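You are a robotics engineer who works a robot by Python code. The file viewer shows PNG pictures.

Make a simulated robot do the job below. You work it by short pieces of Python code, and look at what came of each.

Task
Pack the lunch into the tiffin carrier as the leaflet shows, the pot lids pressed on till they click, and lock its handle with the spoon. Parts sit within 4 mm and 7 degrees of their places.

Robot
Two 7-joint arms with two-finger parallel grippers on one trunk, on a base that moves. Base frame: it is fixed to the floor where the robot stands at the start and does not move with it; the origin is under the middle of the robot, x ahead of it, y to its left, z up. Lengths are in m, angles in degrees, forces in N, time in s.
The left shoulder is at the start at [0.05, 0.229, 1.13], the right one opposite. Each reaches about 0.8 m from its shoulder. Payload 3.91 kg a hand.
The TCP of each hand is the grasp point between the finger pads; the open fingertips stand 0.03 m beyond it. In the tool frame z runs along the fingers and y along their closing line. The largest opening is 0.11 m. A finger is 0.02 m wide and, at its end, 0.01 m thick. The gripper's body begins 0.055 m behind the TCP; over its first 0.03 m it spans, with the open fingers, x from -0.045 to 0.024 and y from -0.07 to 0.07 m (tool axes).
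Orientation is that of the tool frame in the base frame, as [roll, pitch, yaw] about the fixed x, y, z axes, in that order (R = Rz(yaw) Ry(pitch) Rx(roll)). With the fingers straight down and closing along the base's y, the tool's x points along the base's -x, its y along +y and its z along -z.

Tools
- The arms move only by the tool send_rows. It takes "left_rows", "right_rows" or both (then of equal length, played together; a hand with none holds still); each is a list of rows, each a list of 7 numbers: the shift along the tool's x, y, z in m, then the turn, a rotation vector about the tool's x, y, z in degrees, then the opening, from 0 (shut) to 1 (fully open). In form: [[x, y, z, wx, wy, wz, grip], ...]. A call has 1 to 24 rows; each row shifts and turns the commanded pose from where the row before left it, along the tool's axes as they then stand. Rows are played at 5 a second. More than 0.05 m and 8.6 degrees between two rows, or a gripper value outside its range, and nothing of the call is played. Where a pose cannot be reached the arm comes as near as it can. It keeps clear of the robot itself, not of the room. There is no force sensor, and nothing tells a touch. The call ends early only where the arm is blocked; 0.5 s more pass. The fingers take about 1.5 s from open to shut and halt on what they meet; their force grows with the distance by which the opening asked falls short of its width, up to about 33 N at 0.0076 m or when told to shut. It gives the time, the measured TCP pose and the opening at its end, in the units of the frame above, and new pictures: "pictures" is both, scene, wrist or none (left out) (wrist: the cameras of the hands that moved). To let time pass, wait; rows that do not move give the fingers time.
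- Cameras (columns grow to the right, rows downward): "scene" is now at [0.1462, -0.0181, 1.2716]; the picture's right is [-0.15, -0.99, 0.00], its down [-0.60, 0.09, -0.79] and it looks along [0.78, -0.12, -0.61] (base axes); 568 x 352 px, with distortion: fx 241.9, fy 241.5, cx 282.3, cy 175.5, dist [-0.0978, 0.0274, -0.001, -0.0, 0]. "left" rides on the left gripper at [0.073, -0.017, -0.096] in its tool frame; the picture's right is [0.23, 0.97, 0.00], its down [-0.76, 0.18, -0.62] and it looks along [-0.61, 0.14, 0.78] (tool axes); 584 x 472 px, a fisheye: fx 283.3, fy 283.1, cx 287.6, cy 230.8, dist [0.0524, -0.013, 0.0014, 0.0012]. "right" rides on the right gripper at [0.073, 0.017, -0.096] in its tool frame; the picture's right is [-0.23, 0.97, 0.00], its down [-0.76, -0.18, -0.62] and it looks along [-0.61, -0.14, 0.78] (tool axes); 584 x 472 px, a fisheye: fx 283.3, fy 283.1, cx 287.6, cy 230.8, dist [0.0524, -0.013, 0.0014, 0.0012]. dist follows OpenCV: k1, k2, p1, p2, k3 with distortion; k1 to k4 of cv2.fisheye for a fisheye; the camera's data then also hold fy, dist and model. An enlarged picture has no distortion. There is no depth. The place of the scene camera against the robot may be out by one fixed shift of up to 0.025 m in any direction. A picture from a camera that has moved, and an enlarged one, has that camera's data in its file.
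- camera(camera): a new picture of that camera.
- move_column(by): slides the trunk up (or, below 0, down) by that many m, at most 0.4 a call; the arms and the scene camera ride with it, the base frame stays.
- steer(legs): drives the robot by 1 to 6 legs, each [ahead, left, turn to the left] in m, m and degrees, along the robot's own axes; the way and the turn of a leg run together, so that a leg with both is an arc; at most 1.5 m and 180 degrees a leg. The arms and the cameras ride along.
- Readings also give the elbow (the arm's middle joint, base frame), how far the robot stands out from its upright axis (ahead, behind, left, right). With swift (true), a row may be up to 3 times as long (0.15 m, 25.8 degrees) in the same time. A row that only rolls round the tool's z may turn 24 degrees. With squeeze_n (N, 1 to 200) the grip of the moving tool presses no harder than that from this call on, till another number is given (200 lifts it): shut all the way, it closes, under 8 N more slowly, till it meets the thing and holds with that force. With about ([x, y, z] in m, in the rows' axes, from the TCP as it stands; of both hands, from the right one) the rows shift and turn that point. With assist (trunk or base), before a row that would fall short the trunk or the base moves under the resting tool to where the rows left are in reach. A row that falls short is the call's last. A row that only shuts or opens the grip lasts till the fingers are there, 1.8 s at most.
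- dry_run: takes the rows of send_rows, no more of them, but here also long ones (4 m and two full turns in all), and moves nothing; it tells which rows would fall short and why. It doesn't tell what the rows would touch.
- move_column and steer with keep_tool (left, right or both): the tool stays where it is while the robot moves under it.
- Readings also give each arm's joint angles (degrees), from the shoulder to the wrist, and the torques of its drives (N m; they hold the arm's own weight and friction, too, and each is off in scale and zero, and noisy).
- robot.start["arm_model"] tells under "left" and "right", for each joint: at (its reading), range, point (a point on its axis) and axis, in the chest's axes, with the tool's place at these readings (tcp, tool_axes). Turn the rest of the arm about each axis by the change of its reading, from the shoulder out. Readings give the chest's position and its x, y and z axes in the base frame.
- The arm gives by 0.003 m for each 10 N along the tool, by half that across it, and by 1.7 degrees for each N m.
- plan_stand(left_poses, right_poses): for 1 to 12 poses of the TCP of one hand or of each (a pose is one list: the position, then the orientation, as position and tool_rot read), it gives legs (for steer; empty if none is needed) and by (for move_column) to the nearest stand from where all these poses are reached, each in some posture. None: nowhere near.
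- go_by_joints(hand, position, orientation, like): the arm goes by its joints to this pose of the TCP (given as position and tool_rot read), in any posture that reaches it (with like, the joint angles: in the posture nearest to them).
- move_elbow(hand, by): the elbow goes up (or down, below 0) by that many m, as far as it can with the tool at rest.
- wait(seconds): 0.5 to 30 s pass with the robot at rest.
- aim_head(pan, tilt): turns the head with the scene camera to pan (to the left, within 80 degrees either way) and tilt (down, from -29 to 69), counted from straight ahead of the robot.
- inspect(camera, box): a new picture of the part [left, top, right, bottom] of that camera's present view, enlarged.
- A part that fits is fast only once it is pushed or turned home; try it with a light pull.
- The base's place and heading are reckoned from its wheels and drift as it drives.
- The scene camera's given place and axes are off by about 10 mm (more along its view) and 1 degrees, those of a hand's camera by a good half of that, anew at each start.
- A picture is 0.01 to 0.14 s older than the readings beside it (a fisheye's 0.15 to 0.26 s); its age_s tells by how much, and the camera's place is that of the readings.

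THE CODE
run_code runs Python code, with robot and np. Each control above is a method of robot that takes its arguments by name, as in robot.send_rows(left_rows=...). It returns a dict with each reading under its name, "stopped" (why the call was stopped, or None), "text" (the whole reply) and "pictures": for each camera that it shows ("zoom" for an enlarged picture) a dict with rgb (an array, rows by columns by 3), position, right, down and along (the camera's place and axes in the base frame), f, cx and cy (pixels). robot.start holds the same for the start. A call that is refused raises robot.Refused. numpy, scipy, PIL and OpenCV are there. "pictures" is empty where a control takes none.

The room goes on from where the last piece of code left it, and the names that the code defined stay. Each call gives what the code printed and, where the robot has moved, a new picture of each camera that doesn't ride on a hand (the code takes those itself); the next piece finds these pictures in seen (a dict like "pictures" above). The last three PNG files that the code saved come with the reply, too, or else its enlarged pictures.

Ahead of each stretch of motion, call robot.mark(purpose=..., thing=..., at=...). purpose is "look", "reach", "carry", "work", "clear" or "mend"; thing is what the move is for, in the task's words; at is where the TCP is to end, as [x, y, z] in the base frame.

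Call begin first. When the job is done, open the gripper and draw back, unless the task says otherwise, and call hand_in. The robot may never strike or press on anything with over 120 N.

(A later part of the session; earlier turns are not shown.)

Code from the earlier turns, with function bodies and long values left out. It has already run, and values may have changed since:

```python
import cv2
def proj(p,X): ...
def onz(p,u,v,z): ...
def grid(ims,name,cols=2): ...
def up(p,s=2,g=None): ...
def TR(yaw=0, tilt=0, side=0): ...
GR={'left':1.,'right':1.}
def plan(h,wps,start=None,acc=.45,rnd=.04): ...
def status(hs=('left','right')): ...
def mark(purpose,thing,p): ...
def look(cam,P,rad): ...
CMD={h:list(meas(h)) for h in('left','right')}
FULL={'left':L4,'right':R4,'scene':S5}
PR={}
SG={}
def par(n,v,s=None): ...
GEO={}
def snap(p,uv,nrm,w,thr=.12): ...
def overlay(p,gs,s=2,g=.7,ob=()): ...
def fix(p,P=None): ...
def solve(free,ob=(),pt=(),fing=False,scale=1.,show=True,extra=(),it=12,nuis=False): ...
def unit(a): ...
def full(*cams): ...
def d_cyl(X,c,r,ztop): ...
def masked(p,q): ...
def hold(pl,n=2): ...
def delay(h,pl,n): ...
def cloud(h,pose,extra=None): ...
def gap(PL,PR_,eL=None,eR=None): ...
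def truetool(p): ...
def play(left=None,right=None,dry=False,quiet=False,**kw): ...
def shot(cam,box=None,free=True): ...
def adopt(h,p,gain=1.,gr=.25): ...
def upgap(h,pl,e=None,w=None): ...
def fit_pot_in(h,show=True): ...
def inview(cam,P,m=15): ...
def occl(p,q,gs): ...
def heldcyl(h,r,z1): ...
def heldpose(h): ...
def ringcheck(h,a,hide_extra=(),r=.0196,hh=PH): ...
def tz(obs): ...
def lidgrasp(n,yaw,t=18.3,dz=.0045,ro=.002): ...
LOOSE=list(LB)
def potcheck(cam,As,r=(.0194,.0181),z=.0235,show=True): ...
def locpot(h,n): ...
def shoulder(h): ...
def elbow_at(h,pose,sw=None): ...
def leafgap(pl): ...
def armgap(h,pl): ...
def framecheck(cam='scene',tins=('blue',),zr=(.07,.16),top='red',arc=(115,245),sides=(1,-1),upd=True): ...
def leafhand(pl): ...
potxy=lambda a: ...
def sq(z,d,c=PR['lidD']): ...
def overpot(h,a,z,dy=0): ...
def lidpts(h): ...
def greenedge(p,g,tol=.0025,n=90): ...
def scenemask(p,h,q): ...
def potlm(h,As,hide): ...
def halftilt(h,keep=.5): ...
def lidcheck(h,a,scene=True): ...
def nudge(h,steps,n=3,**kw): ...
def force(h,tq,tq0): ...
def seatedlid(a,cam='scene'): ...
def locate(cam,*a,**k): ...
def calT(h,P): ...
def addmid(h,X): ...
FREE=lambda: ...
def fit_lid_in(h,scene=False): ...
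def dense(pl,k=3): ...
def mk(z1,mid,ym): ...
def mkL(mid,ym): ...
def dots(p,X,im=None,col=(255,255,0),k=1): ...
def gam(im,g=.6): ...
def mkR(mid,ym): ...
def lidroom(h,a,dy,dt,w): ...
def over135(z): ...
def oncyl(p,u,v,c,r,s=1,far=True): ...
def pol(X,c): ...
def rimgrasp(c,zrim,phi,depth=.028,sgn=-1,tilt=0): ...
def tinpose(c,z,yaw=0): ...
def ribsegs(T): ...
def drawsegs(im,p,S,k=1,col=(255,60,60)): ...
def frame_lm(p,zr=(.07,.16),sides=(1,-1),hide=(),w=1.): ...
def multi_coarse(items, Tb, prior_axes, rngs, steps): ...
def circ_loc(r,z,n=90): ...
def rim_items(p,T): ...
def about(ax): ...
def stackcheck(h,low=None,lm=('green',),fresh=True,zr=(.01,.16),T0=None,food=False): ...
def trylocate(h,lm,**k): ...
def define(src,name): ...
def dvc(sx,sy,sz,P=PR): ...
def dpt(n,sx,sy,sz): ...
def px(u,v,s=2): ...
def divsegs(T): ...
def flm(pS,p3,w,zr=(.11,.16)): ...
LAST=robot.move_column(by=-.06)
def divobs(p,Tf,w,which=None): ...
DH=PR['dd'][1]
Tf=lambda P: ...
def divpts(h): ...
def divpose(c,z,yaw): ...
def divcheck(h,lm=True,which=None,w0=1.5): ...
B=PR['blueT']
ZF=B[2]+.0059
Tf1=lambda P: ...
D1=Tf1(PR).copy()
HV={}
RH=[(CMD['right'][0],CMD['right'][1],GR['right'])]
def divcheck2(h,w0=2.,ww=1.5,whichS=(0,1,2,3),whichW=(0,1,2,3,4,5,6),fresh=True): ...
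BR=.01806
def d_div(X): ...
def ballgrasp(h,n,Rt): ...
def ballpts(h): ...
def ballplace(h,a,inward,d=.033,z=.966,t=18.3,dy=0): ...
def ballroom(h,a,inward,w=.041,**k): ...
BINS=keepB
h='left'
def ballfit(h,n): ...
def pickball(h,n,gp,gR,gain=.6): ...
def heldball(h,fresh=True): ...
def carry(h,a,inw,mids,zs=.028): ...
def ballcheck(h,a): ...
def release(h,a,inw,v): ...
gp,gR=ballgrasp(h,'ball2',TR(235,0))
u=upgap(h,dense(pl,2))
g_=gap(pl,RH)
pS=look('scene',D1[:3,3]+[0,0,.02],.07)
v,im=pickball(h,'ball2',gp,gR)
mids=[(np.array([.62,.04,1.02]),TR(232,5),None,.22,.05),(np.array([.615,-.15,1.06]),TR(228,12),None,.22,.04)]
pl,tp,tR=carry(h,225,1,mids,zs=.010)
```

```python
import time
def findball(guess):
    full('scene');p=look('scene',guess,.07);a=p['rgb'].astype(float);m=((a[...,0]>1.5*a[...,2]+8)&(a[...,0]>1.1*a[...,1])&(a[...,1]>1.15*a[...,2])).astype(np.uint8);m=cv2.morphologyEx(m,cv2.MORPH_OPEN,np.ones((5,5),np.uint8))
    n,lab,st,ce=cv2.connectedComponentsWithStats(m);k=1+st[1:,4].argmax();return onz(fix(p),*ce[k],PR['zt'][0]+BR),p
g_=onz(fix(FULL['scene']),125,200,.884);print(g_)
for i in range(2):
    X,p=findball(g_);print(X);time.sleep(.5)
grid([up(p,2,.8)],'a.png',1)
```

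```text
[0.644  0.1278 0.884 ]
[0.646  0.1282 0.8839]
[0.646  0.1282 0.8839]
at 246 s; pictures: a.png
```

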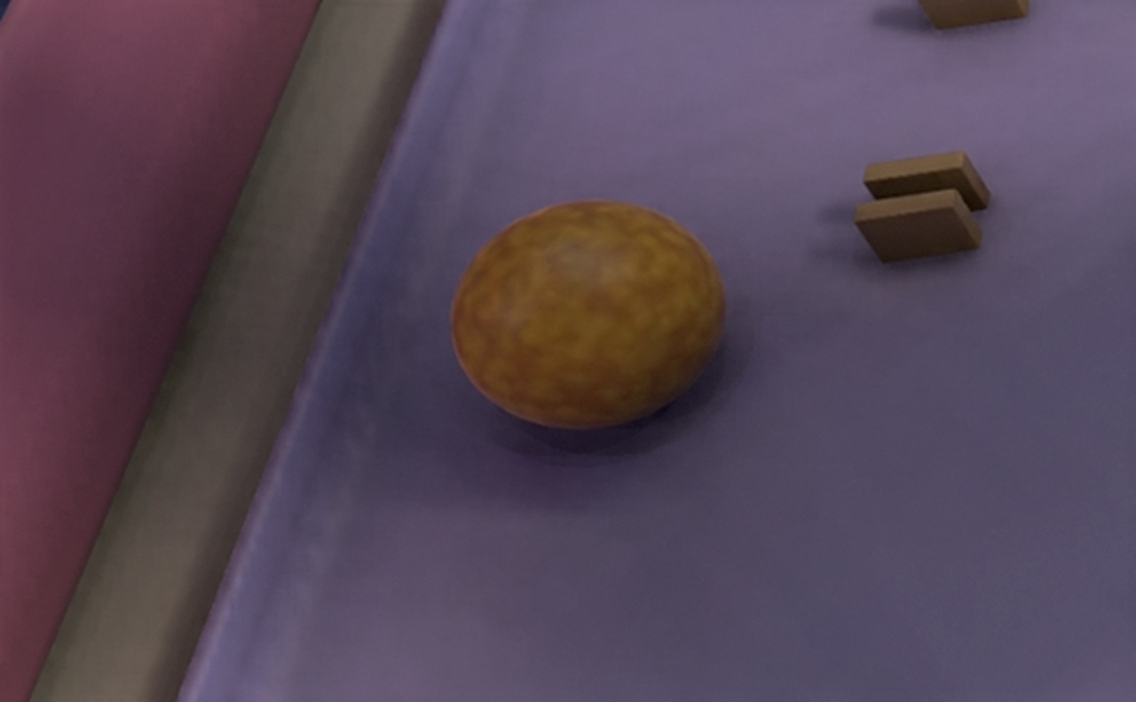

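```python
PR['ball2']=X[:2].copy();SG['ball2']=(PR['ball2'].copy(),np.array([.002,.002]))
BINS[h]=np.array([0,0,.023]);gp,gR=ballgrasp(h,'ball2',TR(232,0))
p0,R0=CMD[h]
pl=plan(h,[(np.r_[p0[:2],1.045],R0,.01,.15,.015),(np.array([.62,-.15,1.06]),TR(228,12),.03,.2,.03),(np.array([.64,-.02,1.045]),TR(230,5),.047,.22,.04),(np.r_[gp[:2]+[0,-.02],.99],gR,.052,.22,.04),(gp+[0,0,.038],gR,.052,.15)])
u=upgap(h,dense(pl,2));g_=gap(pl,RH);print(u,g_);assert min(u)>=6 and min(g_)>25
mark('mend','sweet',gp)
play(left=hold(pl,3))
def ballfit(h,n):
    full(h);c=np.r_[PR[n],PR['zt'][0]+BR];p=look(h,c,.03);f=fix(p)
    a=p['rgb'].astype(float);m=((a[...,0]>1.6*a[...,2]+8)&(a[...,1]>1.1*a[...,2])).astype(np.uint8);m=cv2.morphologyEx(m,cv2.MORPH_OPEN,np.ones((7,7),np.uint8))
    cs,_=cv2.findContours(m,cv2.RETR_EXTERNAL,cv2.CHAIN_APPROX_NONE);q=max(cs,key=cv2.contourArea)[::12,0].astype(float)
    par('hb',c,[.003,.003,.0003]);GEO['hb']=lambda P:('s',P['hb'],BR)
    solve(['hb'],[(p,'hb',masked(p,q))],show=False,scale=1.5)
    for w in(8,4): q=sph_edges(p,PR['hb'],w);rs=solve(['hb'],[(p,'hb',q)],nuis=True,show=False,scale=.7)
    Tt=truetool(FULL[h]);PR[n]=PR['hb'][:2].copy()
    print(n,PR[n],'res',np.round(np.median(abs(rs[0])),2),len(q),'true-CMD',np.round(1e3*(Tt[:3,3]-CMD[h][0]),1),'ball in tool',np.round(1e3*(PR['hb']-Tt[:3,3])@Tt[:3,:3],1))
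    return overlay(p,[],1,ob=[(p,'hb',q)])
def sph_edges(p,c,w):
    f=fix(p);d=c-f['position'];L=np.linalg.norm(d);d/=L;u=np.cross(d,[1,0,0.]);u/=np.linalg.norm(u);v=np.cross(d,u);a=np.linspace(0,2*np.pi,72,endpoint=False)
    E=np.cos(a)[:,None]*u+np.sin(a)[:,None]*v;U=proj(f,c-d*BR*BR/L+E*BR*np.sqrt(1-(BR/L)**2));nr=U-U.mean(0);nr/=np.linalg.norm(nr,axis=1)[:,None]
    return masked(p,snap(p,U,nr,w))
im=ballfit(h,'ball2');grid([im,FULL[h]['rgb']],'a.png',2)
```

```text
[22, 22, 21, 25, 30, 39, 36, 34, 35, 28, 30, 40, 57, 74, 88, 96, 106, 116, 129, 143, 158, 167, 177, 181, 186, 188, 190] [66, 66, 55, 41, 44, 73, 110, 148, 186, 223, 258, 280, 294, 300]
["left joints allow a turn about the tool's z of: [260.0, -90.0]"]
left [0.6409 0.1289 0.9471] [-127.9   -0.2   -0.2] err mm [-5.   0.7  2.2] deg [ 0.03 -0.28  0.1 ] open 0.0519 q [98.7, 20.2, -112.8, 74.4, -76.4, 73.3, 88.7] elb [0.3995 0.2851 1.2164]
ball2 [0.6441 0.1293] res 0.13 72 true-CMD [-4.5  0.1 -0.1] ball in tool [ 2.3  1.2 60.7]
at 250 s; pictures: scene, a.png
```

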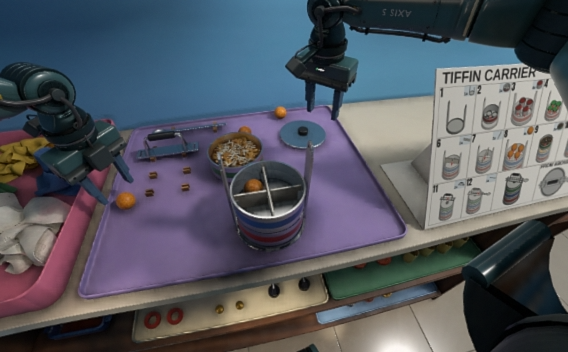

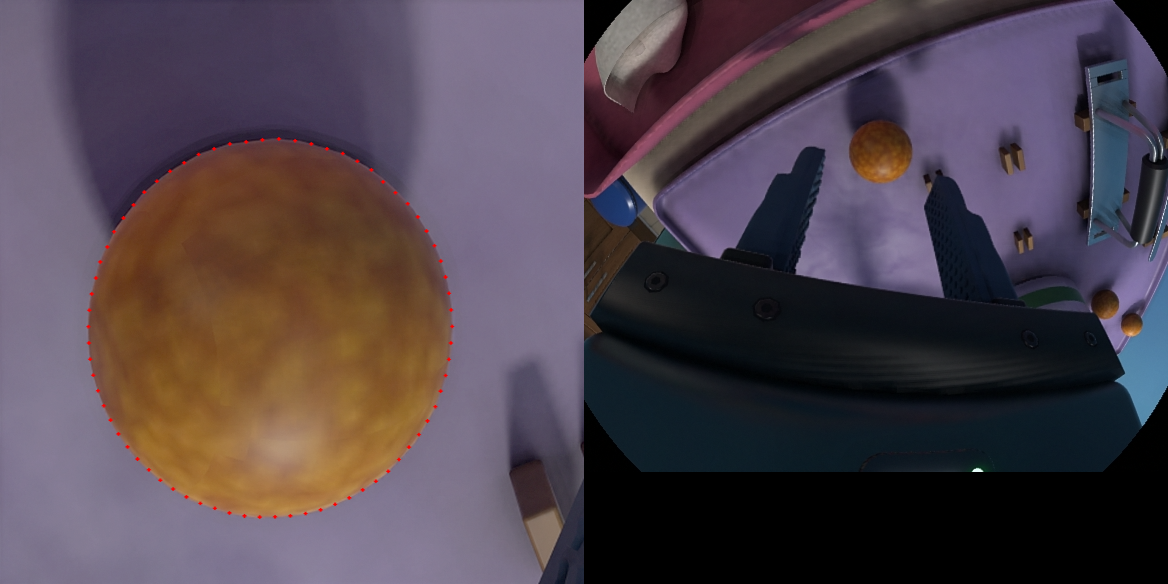

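```python
def heldball(h,fresh=True):
    if fresh: full(h)
    Tt=truetool(FULL[h]);c=Tt[:3,:3]@BINS[h]+Tt[:3,3];p=look(h,c,.028)
    par('hb',c,[.003]*3);GEO['hb']=lambda P:('s',P['hb'],BR)
    a=p['rgb'].astype(float);m=((a[...,0]>1.6*a[...,2]+8)&(a[...,1]>1.1*a[...,2])).astype(np.uint8);m=cv2.morphologyEx(m,cv2.MORPH_OPEN,np.ones((7,7),np.uint8))
    cs,_=cv2.findContours(m,cv2.RETR_EXTERNAL,cv2.CHAIN_APPROX_NONE);u0=proj(fix(p),c)[0]
    cs=[x for x in cs if cv2.pointPolygonTest(x,(float(u0[0]),float(u0[1])),False)>0] or cs
    q=max(cs,key=cv2.contourArea)[::12,0].astype(float);solve(['hb'],[(p,'hb',masked(p,q))],show=False,scale=1.5)
    for w in(10,5): q=sph_edges(p,PR['hb'],w);ob=[(p,'hb',q)];rs=solve(['hb'],ob,show=False,scale=.7)
    v=(PR['hb']-Tt[:3,3])@Tt[:3,:3];print('held ball',np.round(1e3*v,1),np.round(np.median(abs(rs[0])),2),len(q),'opening',LAST[h+'_opening']);return v,overlay(p,[],1,ob=ob)
def pickball(h,n,gR,gain=.8):
    adopt(h,FULL[h],gain,.25);gp,gR=ballgrasp(h,n,gR)
    pl=plan(h,[(gp+[0,0,.012],gR,.048,.08,.003),(gp,gR,.046,.035)])
    play(**{h:pl+[pl[-1]]},quiet=True);play(**{h:[(gp,gR,0.)]*4},squeeze_n=10,quiet=True)
    if n in LOOSE: LOOSE.remove(n)
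    return heldball(h)
v,im=pickball(h,'ball2',gR);grid([im,FULL[h]['rgb']],'a.png',2)
```

```text
adopt left [-4.5  0.1 -0.1] [-0.1  -0.36  0.08]
["left joints allow a turn about the tool's z of: [260.0, -90.0]"]
["left joints allow a turn about the tool's z of: [260.0, -90.0]"]
held ball [-2.5 -0.5 27.1] 0.32 50 opening 0.0348
at 253 s; pictures: scene, a.png
```

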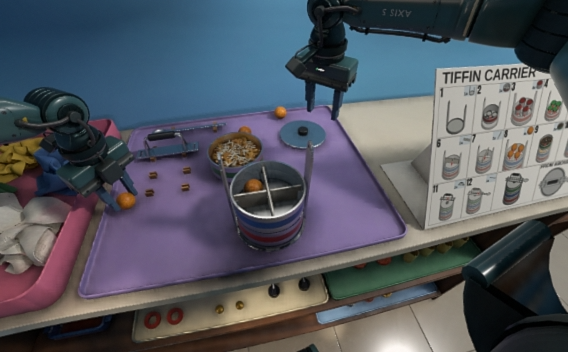

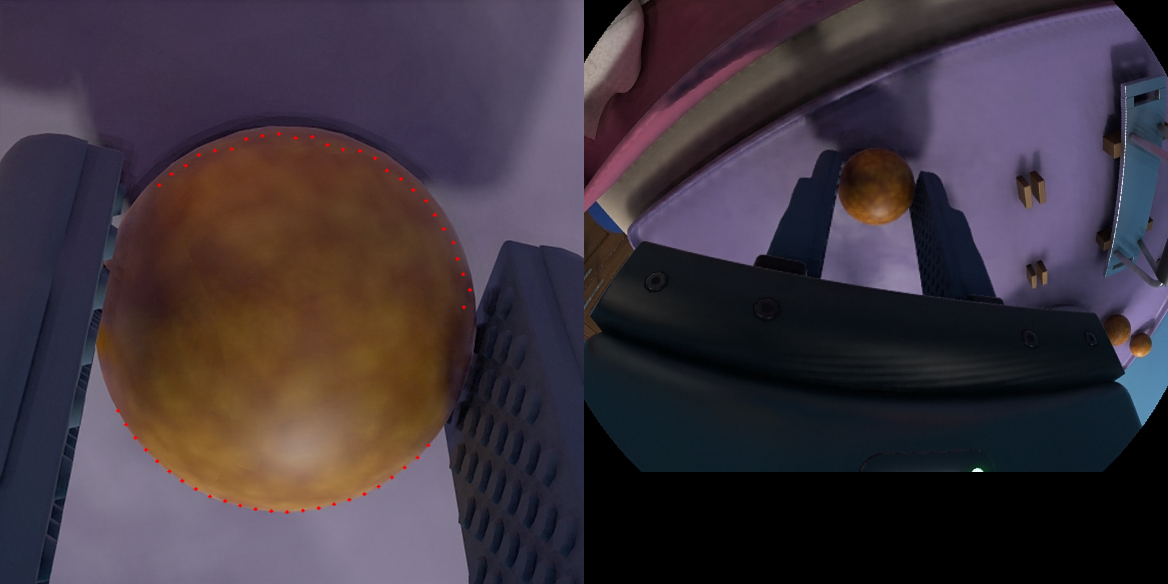

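```python
def heldball(h,fresh=True):
    if fresh: full(h)
    Tt=truetool(FULL[h]);c=Tt[:3,:3]@BINS[h]+Tt[:3,3];p=look(h,c,.028)
    par('hb',c,[.003]*3);GEO['hb']=lambda P:('s',P['hb'],BR)
    for w in(24,14,8,4): q=sph_edges(p,PR['hb'],w);ob=[(p,'hb',q)];rs=solve(['hb'],ob,show=False,scale=1.)
    v=(PR['hb']-Tt[:3,3])@Tt[:3,:3];print('held ball',np.round(1e3*v,1),np.round(np.median(abs(rs[0])),2),len(q),'opening',LAST[h+'_opening']);return v,overlay(p,[],1,ob=ob)
v,im=heldball(h);grid([im],'a.png',1);status([h])
```

```text
held ball [-0.6 -0.9 24.6] 0.06 50 opening 0.0348
left [0.6453 0.13   0.9095] [-128.    -0.1   -0.2] err mm [1.1 0.7 2.6] deg [-0.04 -0.22 -0.  ] open 0.0348 q [94.7, 18.9, -113.8, 71.6, -78.2, 70.3, 87.7] elb [0.4015 0.283  1.1973]
at 253 s; pictures: a.png
```

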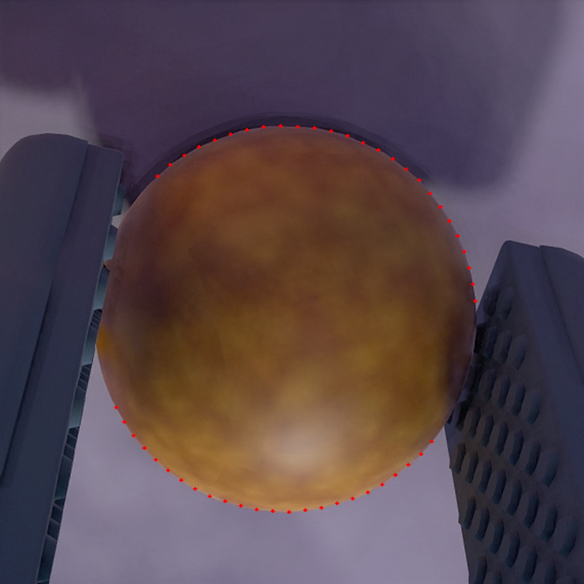

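```python
BINS[h]=v.copy()
def zplace(h,inw): # lowest finger corner 1.8 mm above the dividers
    x=BINS[h][0]*(1 if inw else -1);return ZF+DH+.0003+.0018+(.03-BINS[h][2])*.949+(.0105-x)*.314
def ballplace(h,a,inward,d=.033,z=None,t=18.3,dy=0):
    Rt=TR(a+dy,t) if inward else TR(a-180+dy,-t);return np.r_[B[:2]+d*unit(a)[:2],z or zplace(h,inward)]-Rt@BINS[h],Rt
print(zplace(h,1),ballroom(h,225,1))
def carry(h,a,inw,mids,zs=.010):
    tp,tR=ballplace(h,a,inw);p0,R0=CMD[h]
    return plan(h,mids+[(np.r_[tp[:2],1.048],tR,None,.2,.015),(tp+[0,0,zs],tR,None,.10)]),tp,tR
mark('carry','sweet',ballplace(h,225,1)[0])
nudge(h,[([0,0,.02],.06)],n=2,quiet=True);v2,im=heldball(h)
assert LAST[h+'_opening']>.032 and np.linalg.norm(v2-v)<.0012
mids=[(np.array([.64,.04,1.02]),TR(232,5),None,.22,.05),(np.array([.615,-.15,1.06]),TR(228,12),None,.22,.04)]
pl,tp,tR=carry(h,225,1,mids)
u=upgap(h,dense(pl,2),ballpts(h),w=.035);g_=gap(pl,RH);print(u,g_);assert min(u)>=6 and min(g_)>25
play(left=hold(pl,3))
v=ballcheck(h,225)
```

```text
0.9683625156949013 [ 9.8 12.4  6.5  1.4]
["left joints allow a turn about the tool's z of: [260.0, -90.0]"]
held ball [-0.7 -0.9 24.8] 0.08 51 opening 0.0348
[182, 173, 163, 152, 139, 127, 116, 103, 93, 78, 62, 47, 33, 23, 22, 24, 27, 28, 31, 23, 17, 15, 14, 14, 14, 14, 14] [294, 271, 241, 209, 171, 131, 92, 57, 43, 53, 64, 66, 66, 68]
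["left joints allow a turn about the tool's z of: [280.0, -70.0]"]
left [ 0.5387 -0.1847  1.003 ] [-134.76   18.4     0.18] err mm [3.4 0.5 1.4] deg [0.06 0.21 0.24] open 0.0348 q [99.0, -11.5, -100.3, 69.8, -59.7, 76.0, 107.4] elb [0.4412 0.1219 1.2209]
located left [('blueO', 0.1), ('blueIn', 0.11)] resid [ 0.5 -1.6  0.4]
held ball [-0.7 -0.9 24.9] 0.17 53 opening 0.0348
ball - tin axis [  32.3 -130.6  113.8] true-CMD [ 2.4 -1.   1.4]
at 257 s; pictures: scene, a.png
```

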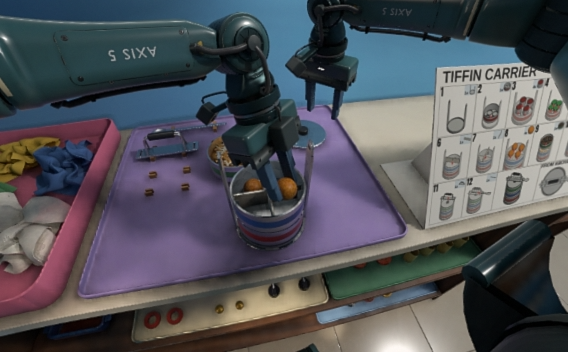

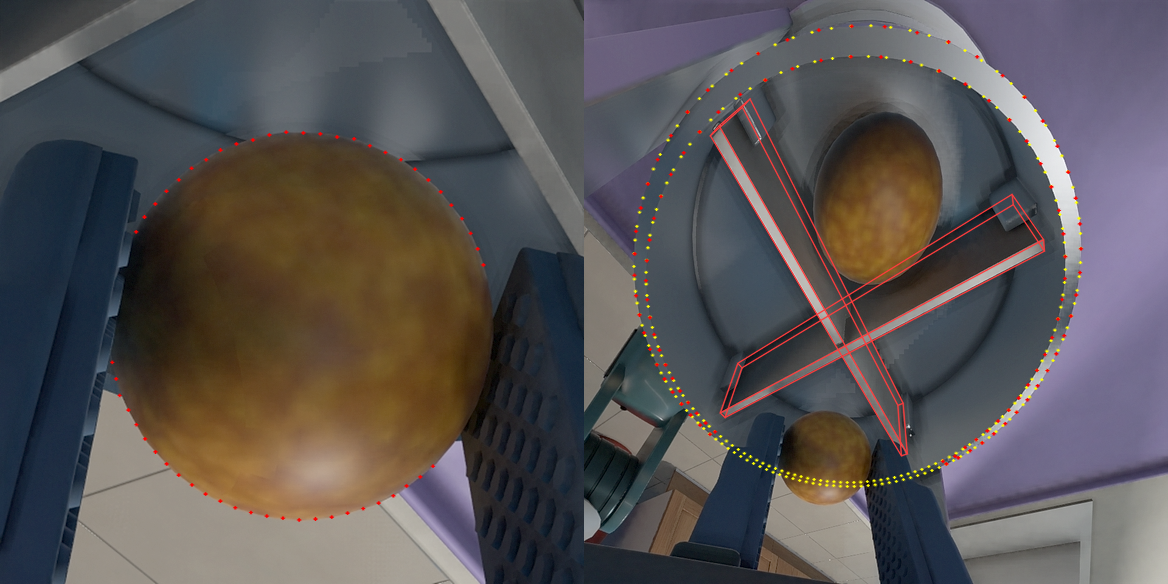

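```python
tp,tR=release(h,225,1,v)
LW=np.array([.62,.15,1.05])
plL=plan(h,[(np.r_[tp[:2],1.045],tR,.041,.15,.015),(np.array([.615,-.15,1.065]),TR(222,10),.041,.2,.03),(np.array([.63,0,1.065]),TR(175,3),.04,.24,.04),(LW,TR(120,0),.04,.24)])
BINS['right']=np.array([0,0,.0235]);gR3=TR(-10,25);gp3,_=ballgrasp('right','ball3',gR3)
plR=plan('right',[(gp3-.035*gR3[:,2]+[-.03,-.01,.03],TR(-18,21),.052,.2,.03),(gp3-.035*gR3[:,2],gR3,.052,.12)])
n=len(plL)-len(plR)+2;plRd=delay('right',plR,n)
print(len(plL),len(plR),upgap(h,dense(plL,2)),gap(plL,plRd),armgap('right',plR+[(gp3,gR3,0)]),leafgap(plR+[(gp3,gR3,0)]),elbow_at('right',(gp3,gR3,0)))
play(left=plL,right=plRd+[(gp3,gR3,.4)],dry=True)
```

```text
adopt left [ 2.4 -1.   1.4] [-0.01  0.14  0.25]
room [ 9.9 12.5  6.7  1.4]
["left joints allow a turn about the tool's z of: [280.0, -80.0]"]
["left joints allow a turn about the tool's z of: [280.0, -80.0]"]
19 9 [12, 12, 12, 16, 20, 31, 26, 27, 31, 26, 25, 29, 37, 46, 52, 54, 57, 62, 67, 74, 82, 90, 100, 109, 120, 129, 136, 143, 150, 159, 168, 178, 188, 195, 202, 205, 208] [67, 66, 58, 45, 43, 61, 82, 103, 124, 145, 166, 188, 208, 229, 252, 261, 267, 271, 274, 276, 277] [215, 209, 202, 194, 186, 176, 169, 161, 156, 135] [119, 117, 115, 115, 117, 120, 121, 123, 125, 136] (array([ 0.5478, -0.3663,  1.1402]), array([ 0.8151, -0.2438,  1.0774]), np.float64(0.585339619924318))
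every row is in reach
at 259 s; pictures: scene
```

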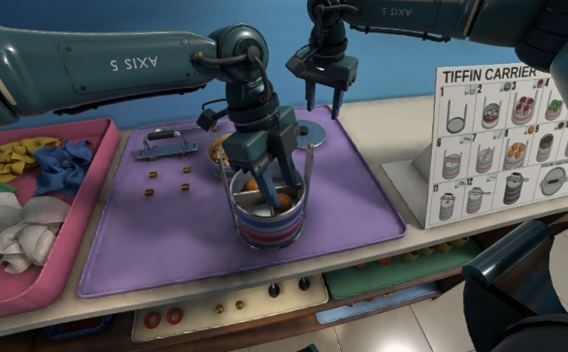

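```python
mark('reach','sweet',gp3)
play(left=plL,right=hold(plRd,3))
h='right';im=ballfit(h,'ball3');pS=look('scene',D1[:3,3]+[0,0,.02],.07)
grid([im,FULL[h]['rgb'],up(pS,1,.7)],'a.png',3)
```

```text
["left joints allow a turn about the tool's z of: [150.0, -200.0]", "right joints allow a turn about the tool's z of: [300.0, -40.0]"]
left [0.6216 0.1518 1.0517] [120.1   0.2   0.2] err mm [1.6 1.8 1.7] deg [ 0.27 -0.07  0.1 ] open 0.041 q [102.7, 27.8, -98.3, 79.9, -78.8, 89.9, -22.6] elb [0.3735 0.3169 1.2413]
right [ 0.8773 -0.2563  0.9356] [-10.34  25.2    0.08] err mm [-2.3 -1.1 -1.3] deg [-0.12 -0.18 -0.34] open 0.0519 q [89.8, 31.1, -106.7, 52.5, -100.0, 59.8, -127.8] elb [ 0.5437 -0.3909  1.1734]
ball3 [ 0.9052 -0.2598] res 0.26 66 true-CMD [-1.1 -0.9 -1.3] ball in tool [-2.4  1.1 58.3]
at 264 s; pictures: scene, a.png
```

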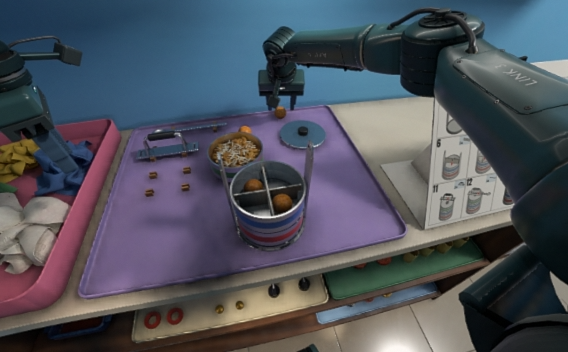

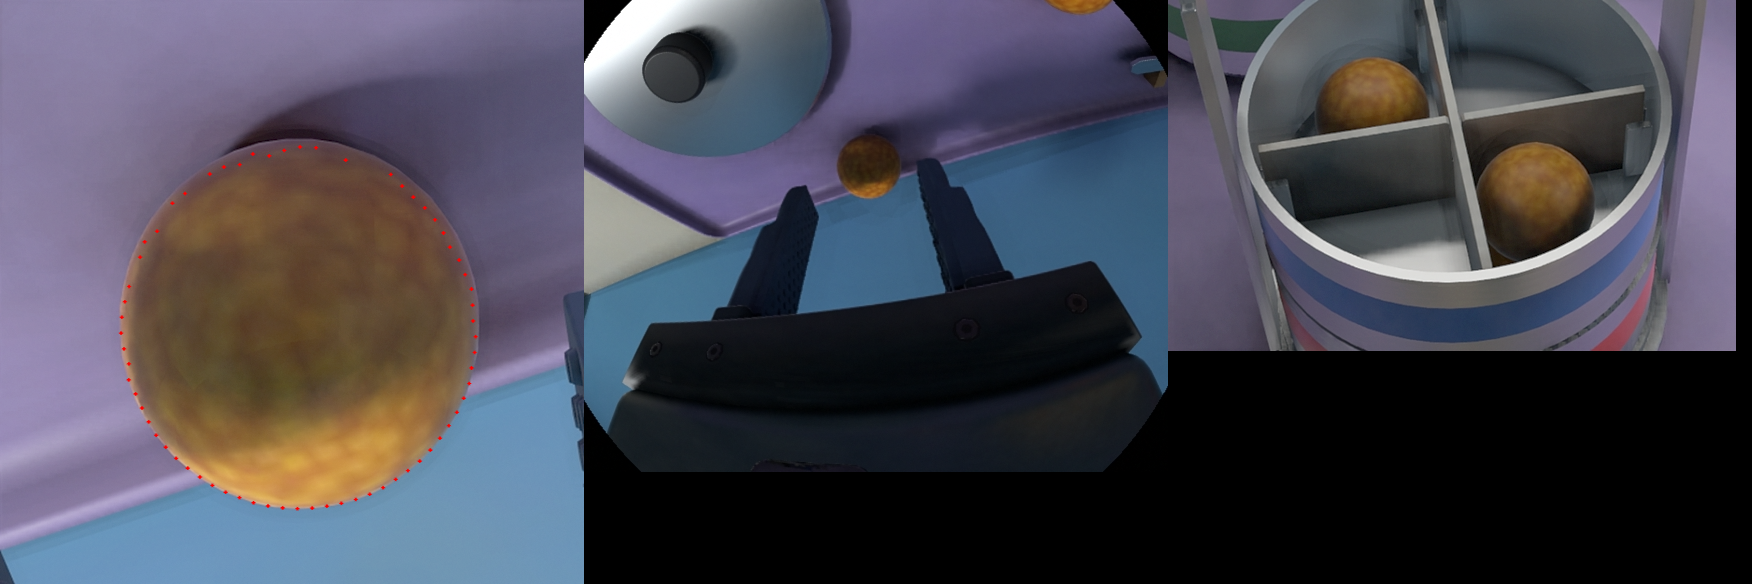

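```python
def ballfit(h,n,c0=None):
    full(h);c=np.r_[PR[n] if c0 is None else c0,PR['zt'][0]+BR];p=look(h,c,.03)
    par('hb',c,[.002,.002,.0003]);GEO['hb']=lambda P:('s',P['hb'],BR)
    for w in(28,16,8,4): q=sph_edges(p,PR['hb'],w);rs=solve(['hb'],[(p,'hb',q)],nuis=True,show=False,scale=1.)
    Tt=truetool(FULL[h]);PR[n]=PR['hb'][:2].copy()
    print(n,PR[n],'res',np.round(np.median(abs(rs[0])),2),len(q),'true-CMD',np.round(1e3*(Tt[:3,3]-CMD[h][0]),1),'ball in tool',np.round(1e3*(PR['hb']-Tt[:3,3])@Tt[:3,:3],1))
    return overlay(p,[],1,ob=[(p,'hb',q)])
im=ballfit(h,'ball3',np.array([.904,-.2595]))
TV={'a':look(h,[.795,-.30,.88],.07),'k':look(h,[.795,-.30,.885],.025)};HV['tip']=look(h,[.883,-.09,.882],.02)
full('scene');locate('scene',tins=('blue','green'),use_loose=False);TV['s']=look('scene',[.795,-.30,.88],.075)
grid([im,up(TV['a'],1,.8),up(TV['k'],1,.8),up(HV['tip'],1,.7),up(TV['s'],1,.8)],'a.png',3)
```

```text
ball3 [ 0.9027 -0.2589] res 0.18 72 true-CMD [-0.8 -1.  -2.8] ball in tool [-0.5  1.7 55.4]
located scene [('blueO', 0.1), ('blueIn', 0.05), ('green', 0.05), ('greenI', 0.06)] resid [-1.4 -1.4  0.2]
at 264 s; pictures: a.png
```

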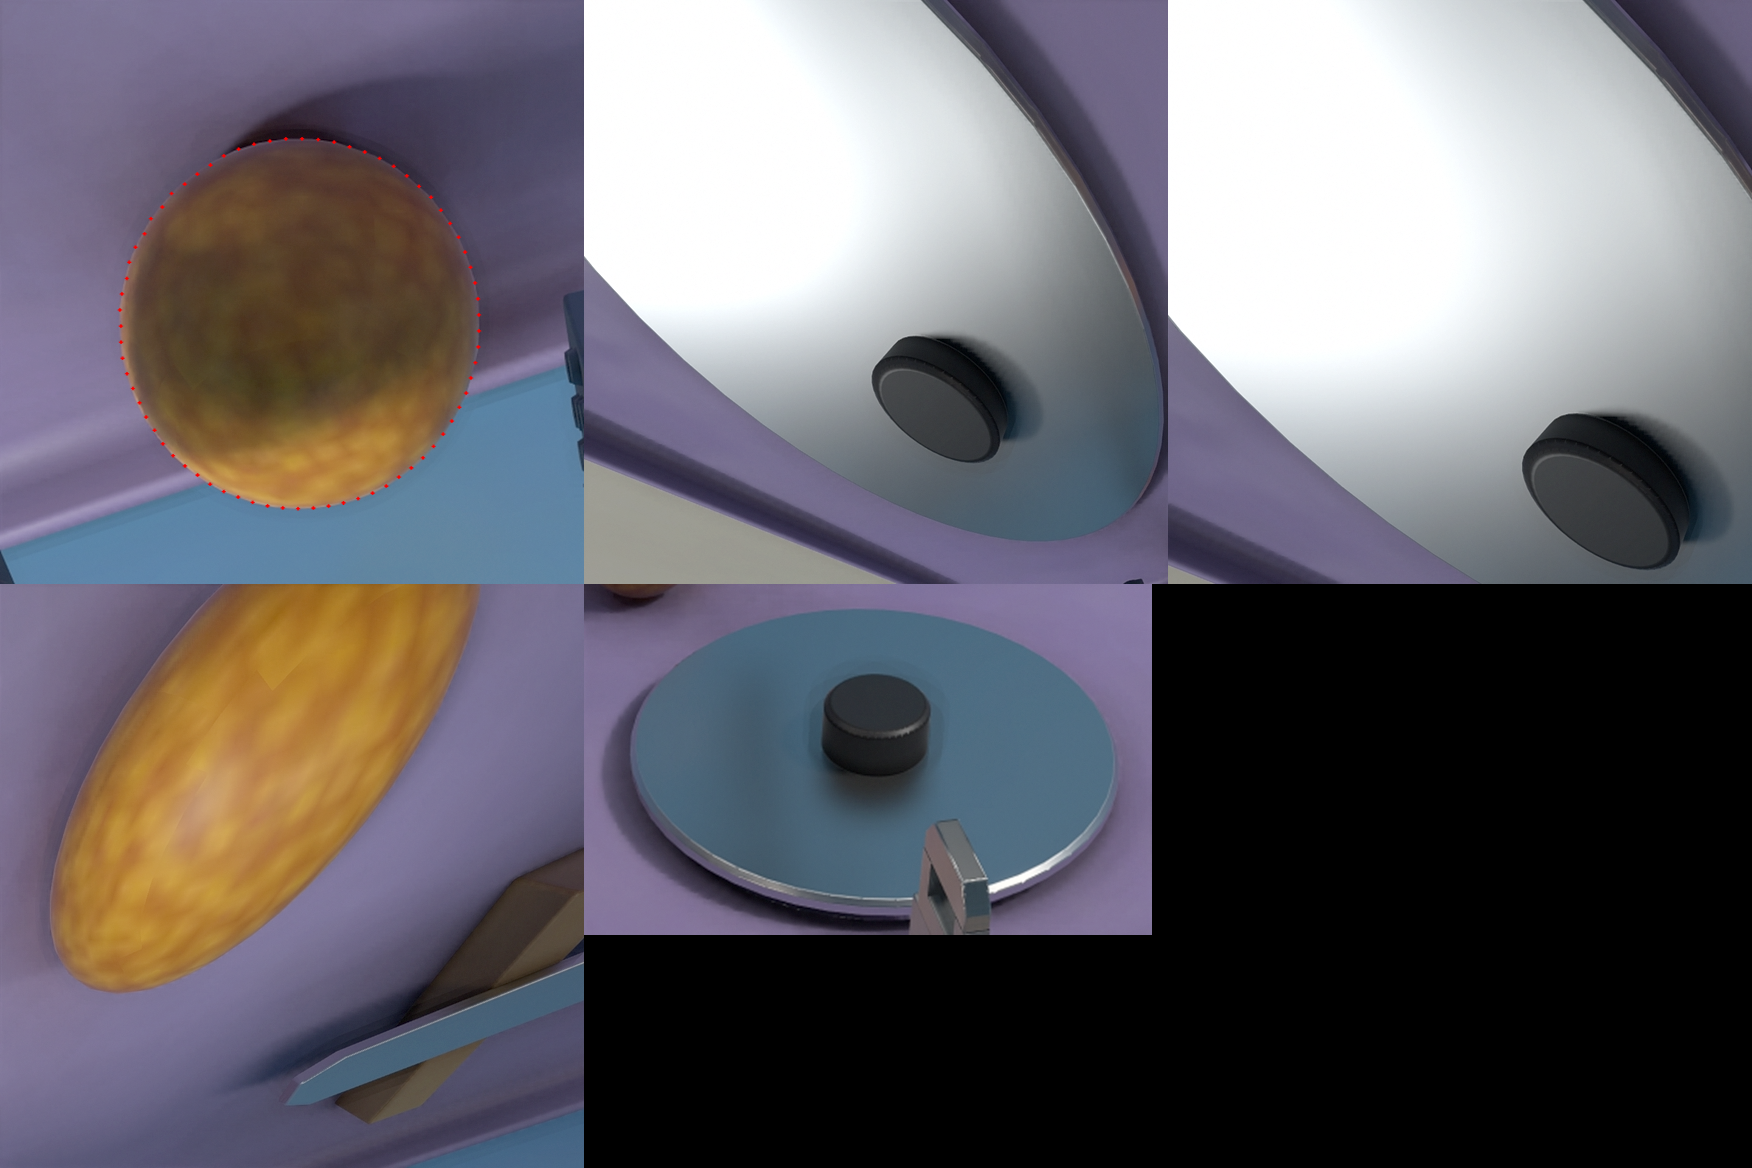

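```python
BINS[h]=np.array([0,0,.023])
v,im=pickball(h,'ball3',gR3)
BINS[h]=v.copy()
LH_=[(CMD['left'][0],CMD['left'][1],GR['left'])]
mids=[(np.array([.80,-.24,1.0]),TR(-20,22),None,.22,.05),(np.array([.65,-.18,1.055]),TR(-40,18.3),None,.22,.04)]
pl,tp,tR=carry(h,315,1,mids)
print(upgap(h,dense(pl,2),ballpts(h),w=.035),gap(LH_,pl),armgap(h,pl),leafgap(pl),ballroom(h,315,1),zplace(h,1));play(right=pl+[(tp,tR,0)],dry=True)
grid([im,FULL[h]['rgb']],'a.png',2)
```

```text
adopt right [-0.8 -1.  -2.8] [-0.07 -0.05 -0.35]
["right joints allow a turn about the tool's z of: [310.0, -40.0]"]
["right joints allow a turn about the tool's z of: [310.0, -40.0]"]
held ball [-0.1  0.1 21.6] 0.1 45 opening 0.034
[182, 172, 163, 151, 140, 132, 123, 117, 103, 88, 76, 69, 65, 61, 61, 46, 34, 22, 14, 14, 14, 14, 14, 14, 14] [279, 264, 248, 235, 219, 198, 183, 178, 179, 187, 190, 191, 193] [147, 160, 172, 178, 180, 180, 186, 192, 188, 184, 171, 153, 141] [133, 128, 133, 145, 158, 172, 184, 192, 195, 196, 190, 181, 175] [ 9.4 11.9  5.9  1.5] 0.9711425319144712
every row is in reach
at 267 s; pictures: scene, a.png
```

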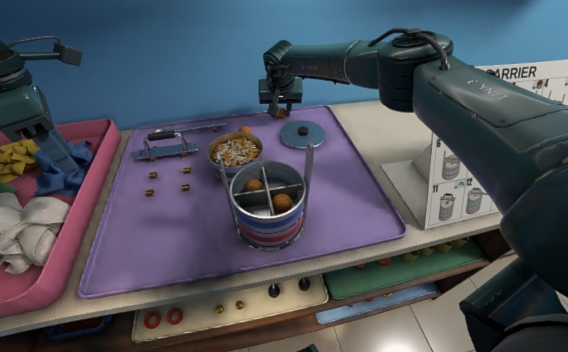

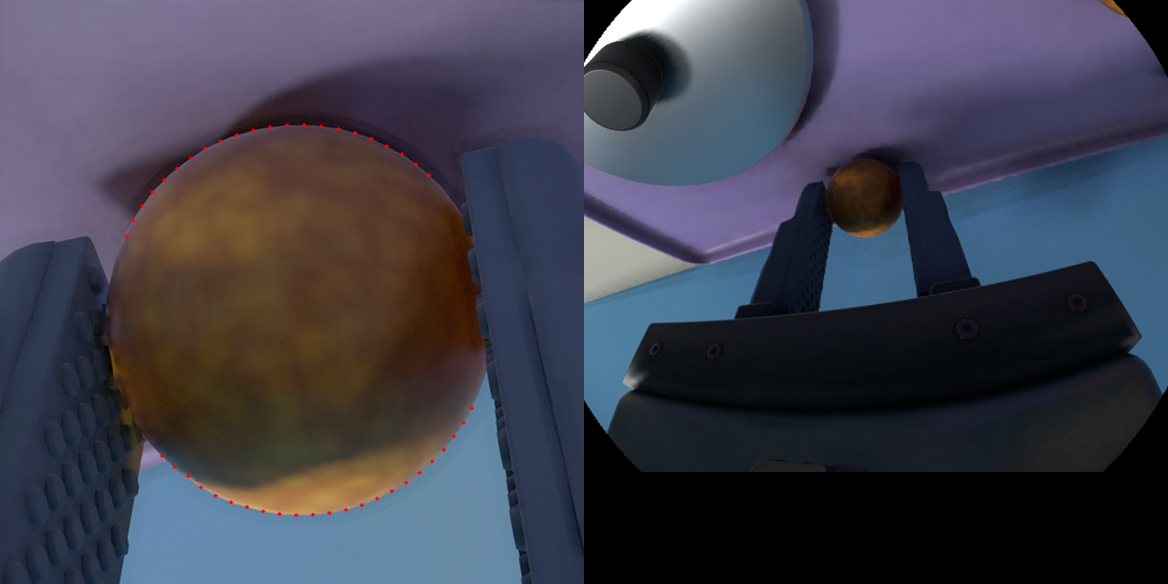

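```python
p0,R0=CMD[h]
pl,tp,tR=carry(h,315,1,[(p0+[-.008,0,.03],R0,None,.09,.01)]+mids)
mark('carry','sweet',tp)
play(right=hold(pl,3))
v=ballcheck(h,315)
```

```text
["right joints allow a turn about the tool's z of: [210.0, -130.0]"]
right [ 0.571  -0.1875  1.0028] [-44.86  18.4    0.18] err mm [ 0.4 -1.9  1.2] deg [-0.21  0.06  0.14] open 0.034 q [106.3, 40.2, -107.5, 121.4, -95.0, 91.7, -41.4] elb [ 0.5233 -0.4388  1.2458]
located right [('blueO', 0.17), ('blueIn', 0.17)] resid [ 1.1 -0.8 -0.2]
held ball [-0.1  0.1 21.7] 0.1 46 opening 0.034
ball - tin axis [ 35.5 -45.5 115.8] true-CMD [ 1.5 -1.9  0.6]
at 271 s; pictures: scene, a.png
```

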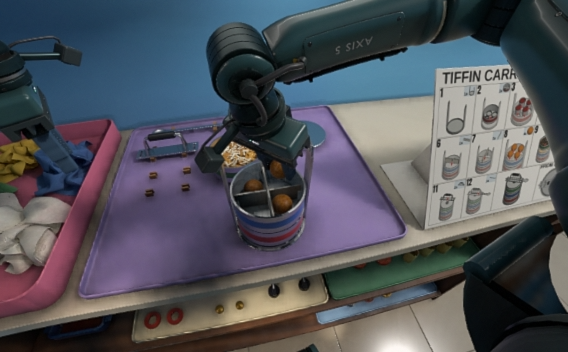

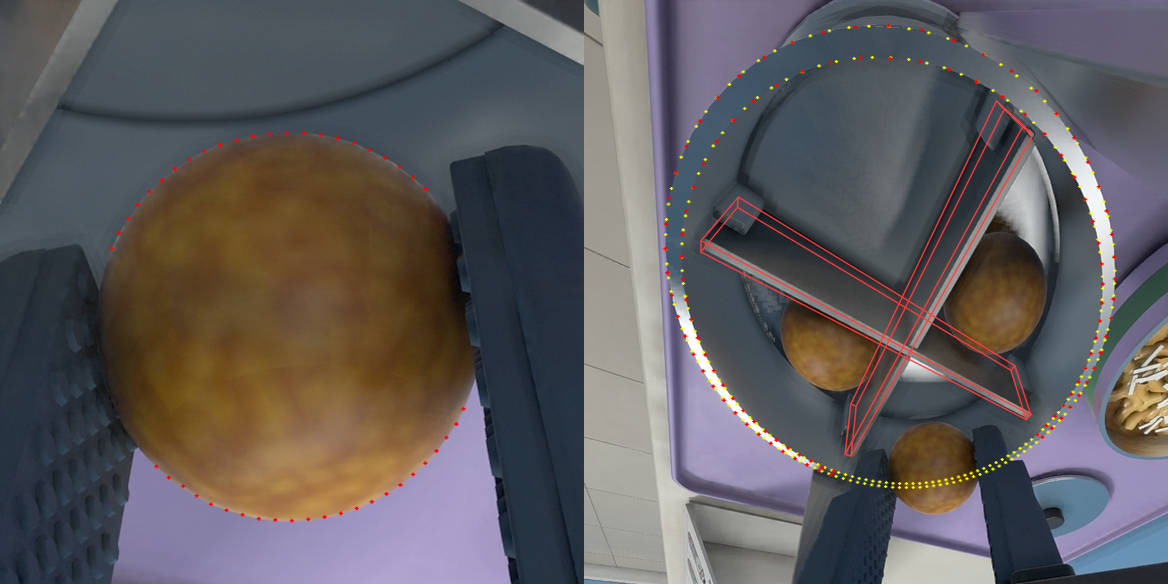

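```python
tp,tR=release(h,315,1,v)
BINS[h]=np.array([0,0,.0235]);gR4=TR(-25,10);gp4,_=ballgrasp(h,'ball4',gR4)
pl=plan(h,[(np.r_[tp[:2],1.045],tR,.041,.15,.015),(np.array([.66,-.175,1.06]),TR(-40,16),.045,.2,.03),(np.array([.79,-.15,1.02]),TR(-28,11),.05,.22,.05),(gp4+[0,0,.036],gR4,.052,.15)])
full_=pl+[(gp4,gR4,.42)]
print(upgap(h,dense(pl,2)),gap(LH_,pl),armgap(h,full_),elbow_at(h,full_[-1]),[int(1e3*d_cyl(cloud(h,q),[.7233,-.1164],.0644,.9174)) for q in full_]);play(right=full_,dry=True)
```

```text
adopt right [ 1.5 -1.9  0.6] [-0.09  0.03  0.05]
room [ 9.3 12.   5.9  1.5]
["right joints allow a turn about the tool's z of: [210.0, -130.0]"]
["right joints allow a turn about the tool's z of: [210.0, -130.0]"]
[11, 11, 11, 13, 16, 29, 43, 58, 74, 79, 86, 96, 107, 116, 126, 131, 136, 139, 142, 146, 150, 153, 155] [192, 190, 183, 174, 164, 148, 139, 141, 149, 163, 173, 175] [144, 170, 185, 193, 199, 197, 193, 185, 172, 155, 137, 129, 106] (array([ 0.5521, -0.2999,  1.1563]), array([ 0.7922, -0.1298,  1.0942]), np.float64(0.5868195344874554)) [92, 111, 114, 108, 107, 98, 86, 71, 54, 36, 29, 30, 22]
every row is in reach
at 273 s; pictures: scene
```

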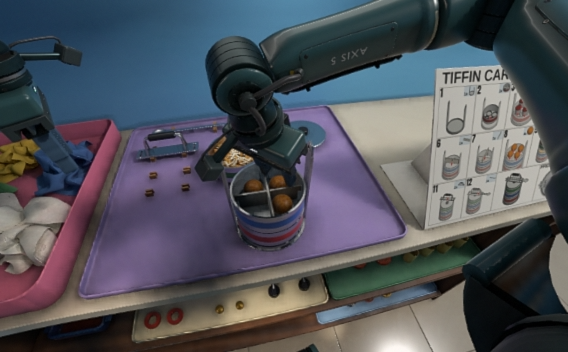

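```python
mark('reach','sweet',gp4)
play(right=hold(pl,3))
og=trylocate(h,('green',),use_loose=False)
im=ballfit(h,'ball4')
print(armgap(h,[(gp4,gR4,.42)]))
HV['tip2']=look(h,[.883,-.08,.882],.025);HV['r_s']=look(h,[.883,-.02,.882],.08);GV={'r':look(h,[.765,-.125,.905],.035)};TV['b']=look(h,[.795,-.30,.88],.07)
grid([im,FULL[h]['rgb'],up(HV['tip2'],1,.7),up(HV['r_s'],1,.7),up(GV['r'],1,.7),up(TV['b'],1,.7)],'a.png',3)
```

```text
["right joints allow a turn about the tool's z of: [280.0, -60.0]"]
right [ 0.8205 -0.1418  0.9432] [-25.25  10.2    0.29] err mm [-1.6  2.   0.2] deg [-0.35 -0.06 -0.25] open 0.0513 q [89.4, 15.7, -102.1, 43.2, -91.1, 77.5, -112.0] elb [ 0.555  -0.3077  1.173 ]
no landmark for right
ball4 [ 0.8246 -0.1445] res 0.17 72 true-CMD [-0.5  0.8 -1.8] ball in tool [ 6.8  0.2 56.8]
[105]
at 276 s; pictures: scene, a.png
```

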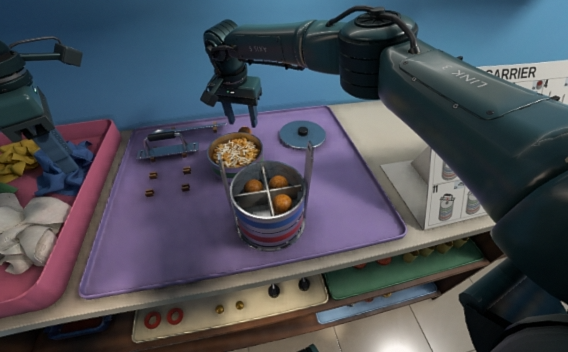

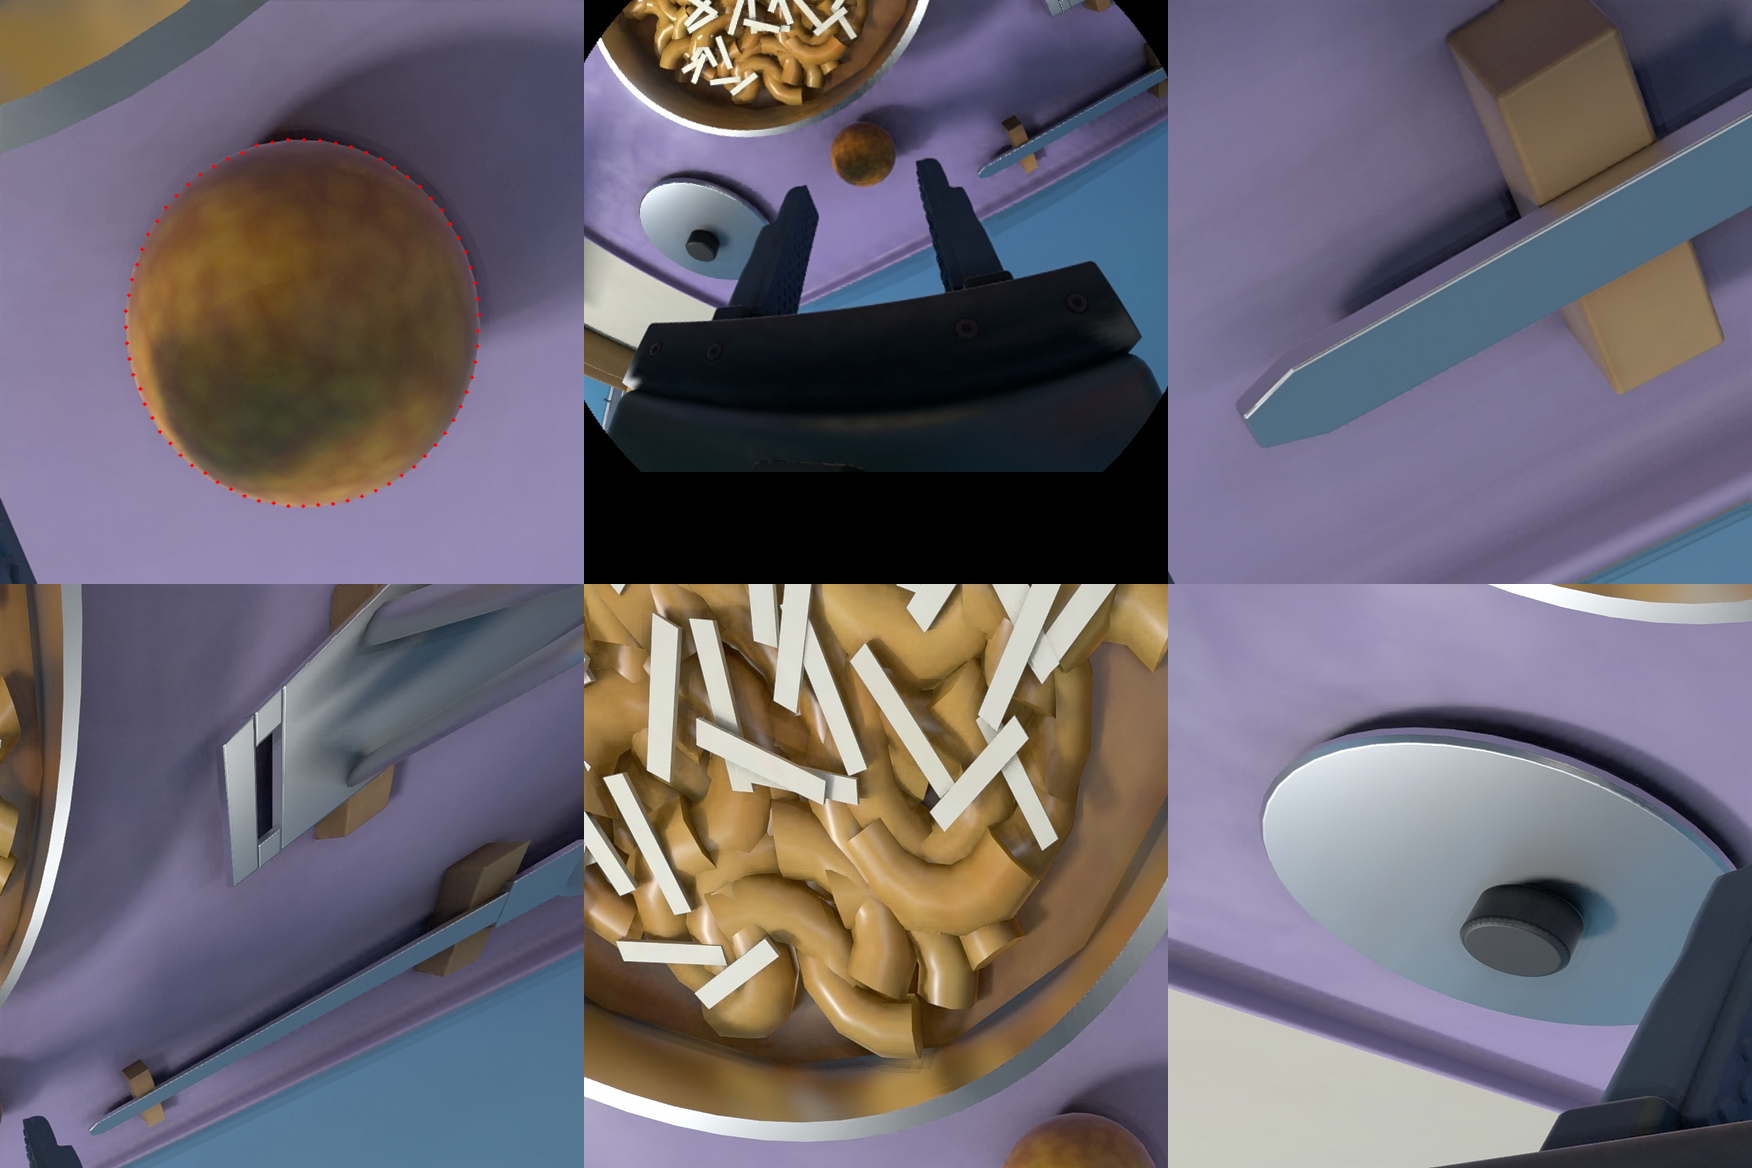

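```python
FULLR4=FULL[h];GV['full']=shot(h,[20,0,380,200]) if False else FULL[h]
v,im=pickball(h,'ball4',gR4)
BINS[h]=v.copy();p0,R0=CMD[h]
mids=[(p0+[0,0,.05],R0,None,.10,.015),(np.array([.76,-.16,1.02]),TR(-32,3),None,.22,.05),(np.array([.62,-.175,1.06]),TR(-42,-12),None,.22,.04)]
pl,tp,tR=carry(h,135,0,mids)
print(upgap(h,dense(pl,2),ballpts(h),w=.035),gap(LH_,pl),armgap(h,pl),ballroom(h,135,0),zplace(h,0),[int(1e3*d_cyl(cloud(h,q,ballpts(h)),[.7233,-.1164],.0644,.9174)) for q in pl]);play(right=pl+[(tp,tR,0)],dry=True)
grid([im,FULL[h]['rgb']],'a.png',2)
```

```text
adopt right [-0.5  0.8 -1.8] [-0.3  -0.01 -0.29]
["right joints allow a turn about the tool's z of: [280.0, -60.0]"]
["right joints allow a turn about the tool's z of: [280.0, -60.0]"]
held ball [-1.6  0.2 23.4] 0.11 48 opening 0.0337
[151, 151, 152, 152, 150, 144, 140, 134, 131, 127, 122, 111, 97, 85, 67, 55, 42, 37, 27, 20, 15, 14, 13, 13, 13, 13, 13] [174, 173, 174, 159, 148, 148, 159, 177, 194, 198, 198, 197, 197, 197] [115, 127, 139, 159, 182, 196, 203, 206, 202, 192, 183, 169, 151, 139] [ 7.2 11.2  5.   1.4] 0.9688512677137238 [22, 24, 25, 28, 51, 69, 81, 97, 115, 130, 146, 143, 133, 127]
every row is in reach
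at 279 s; pictures: scene, a.png
```

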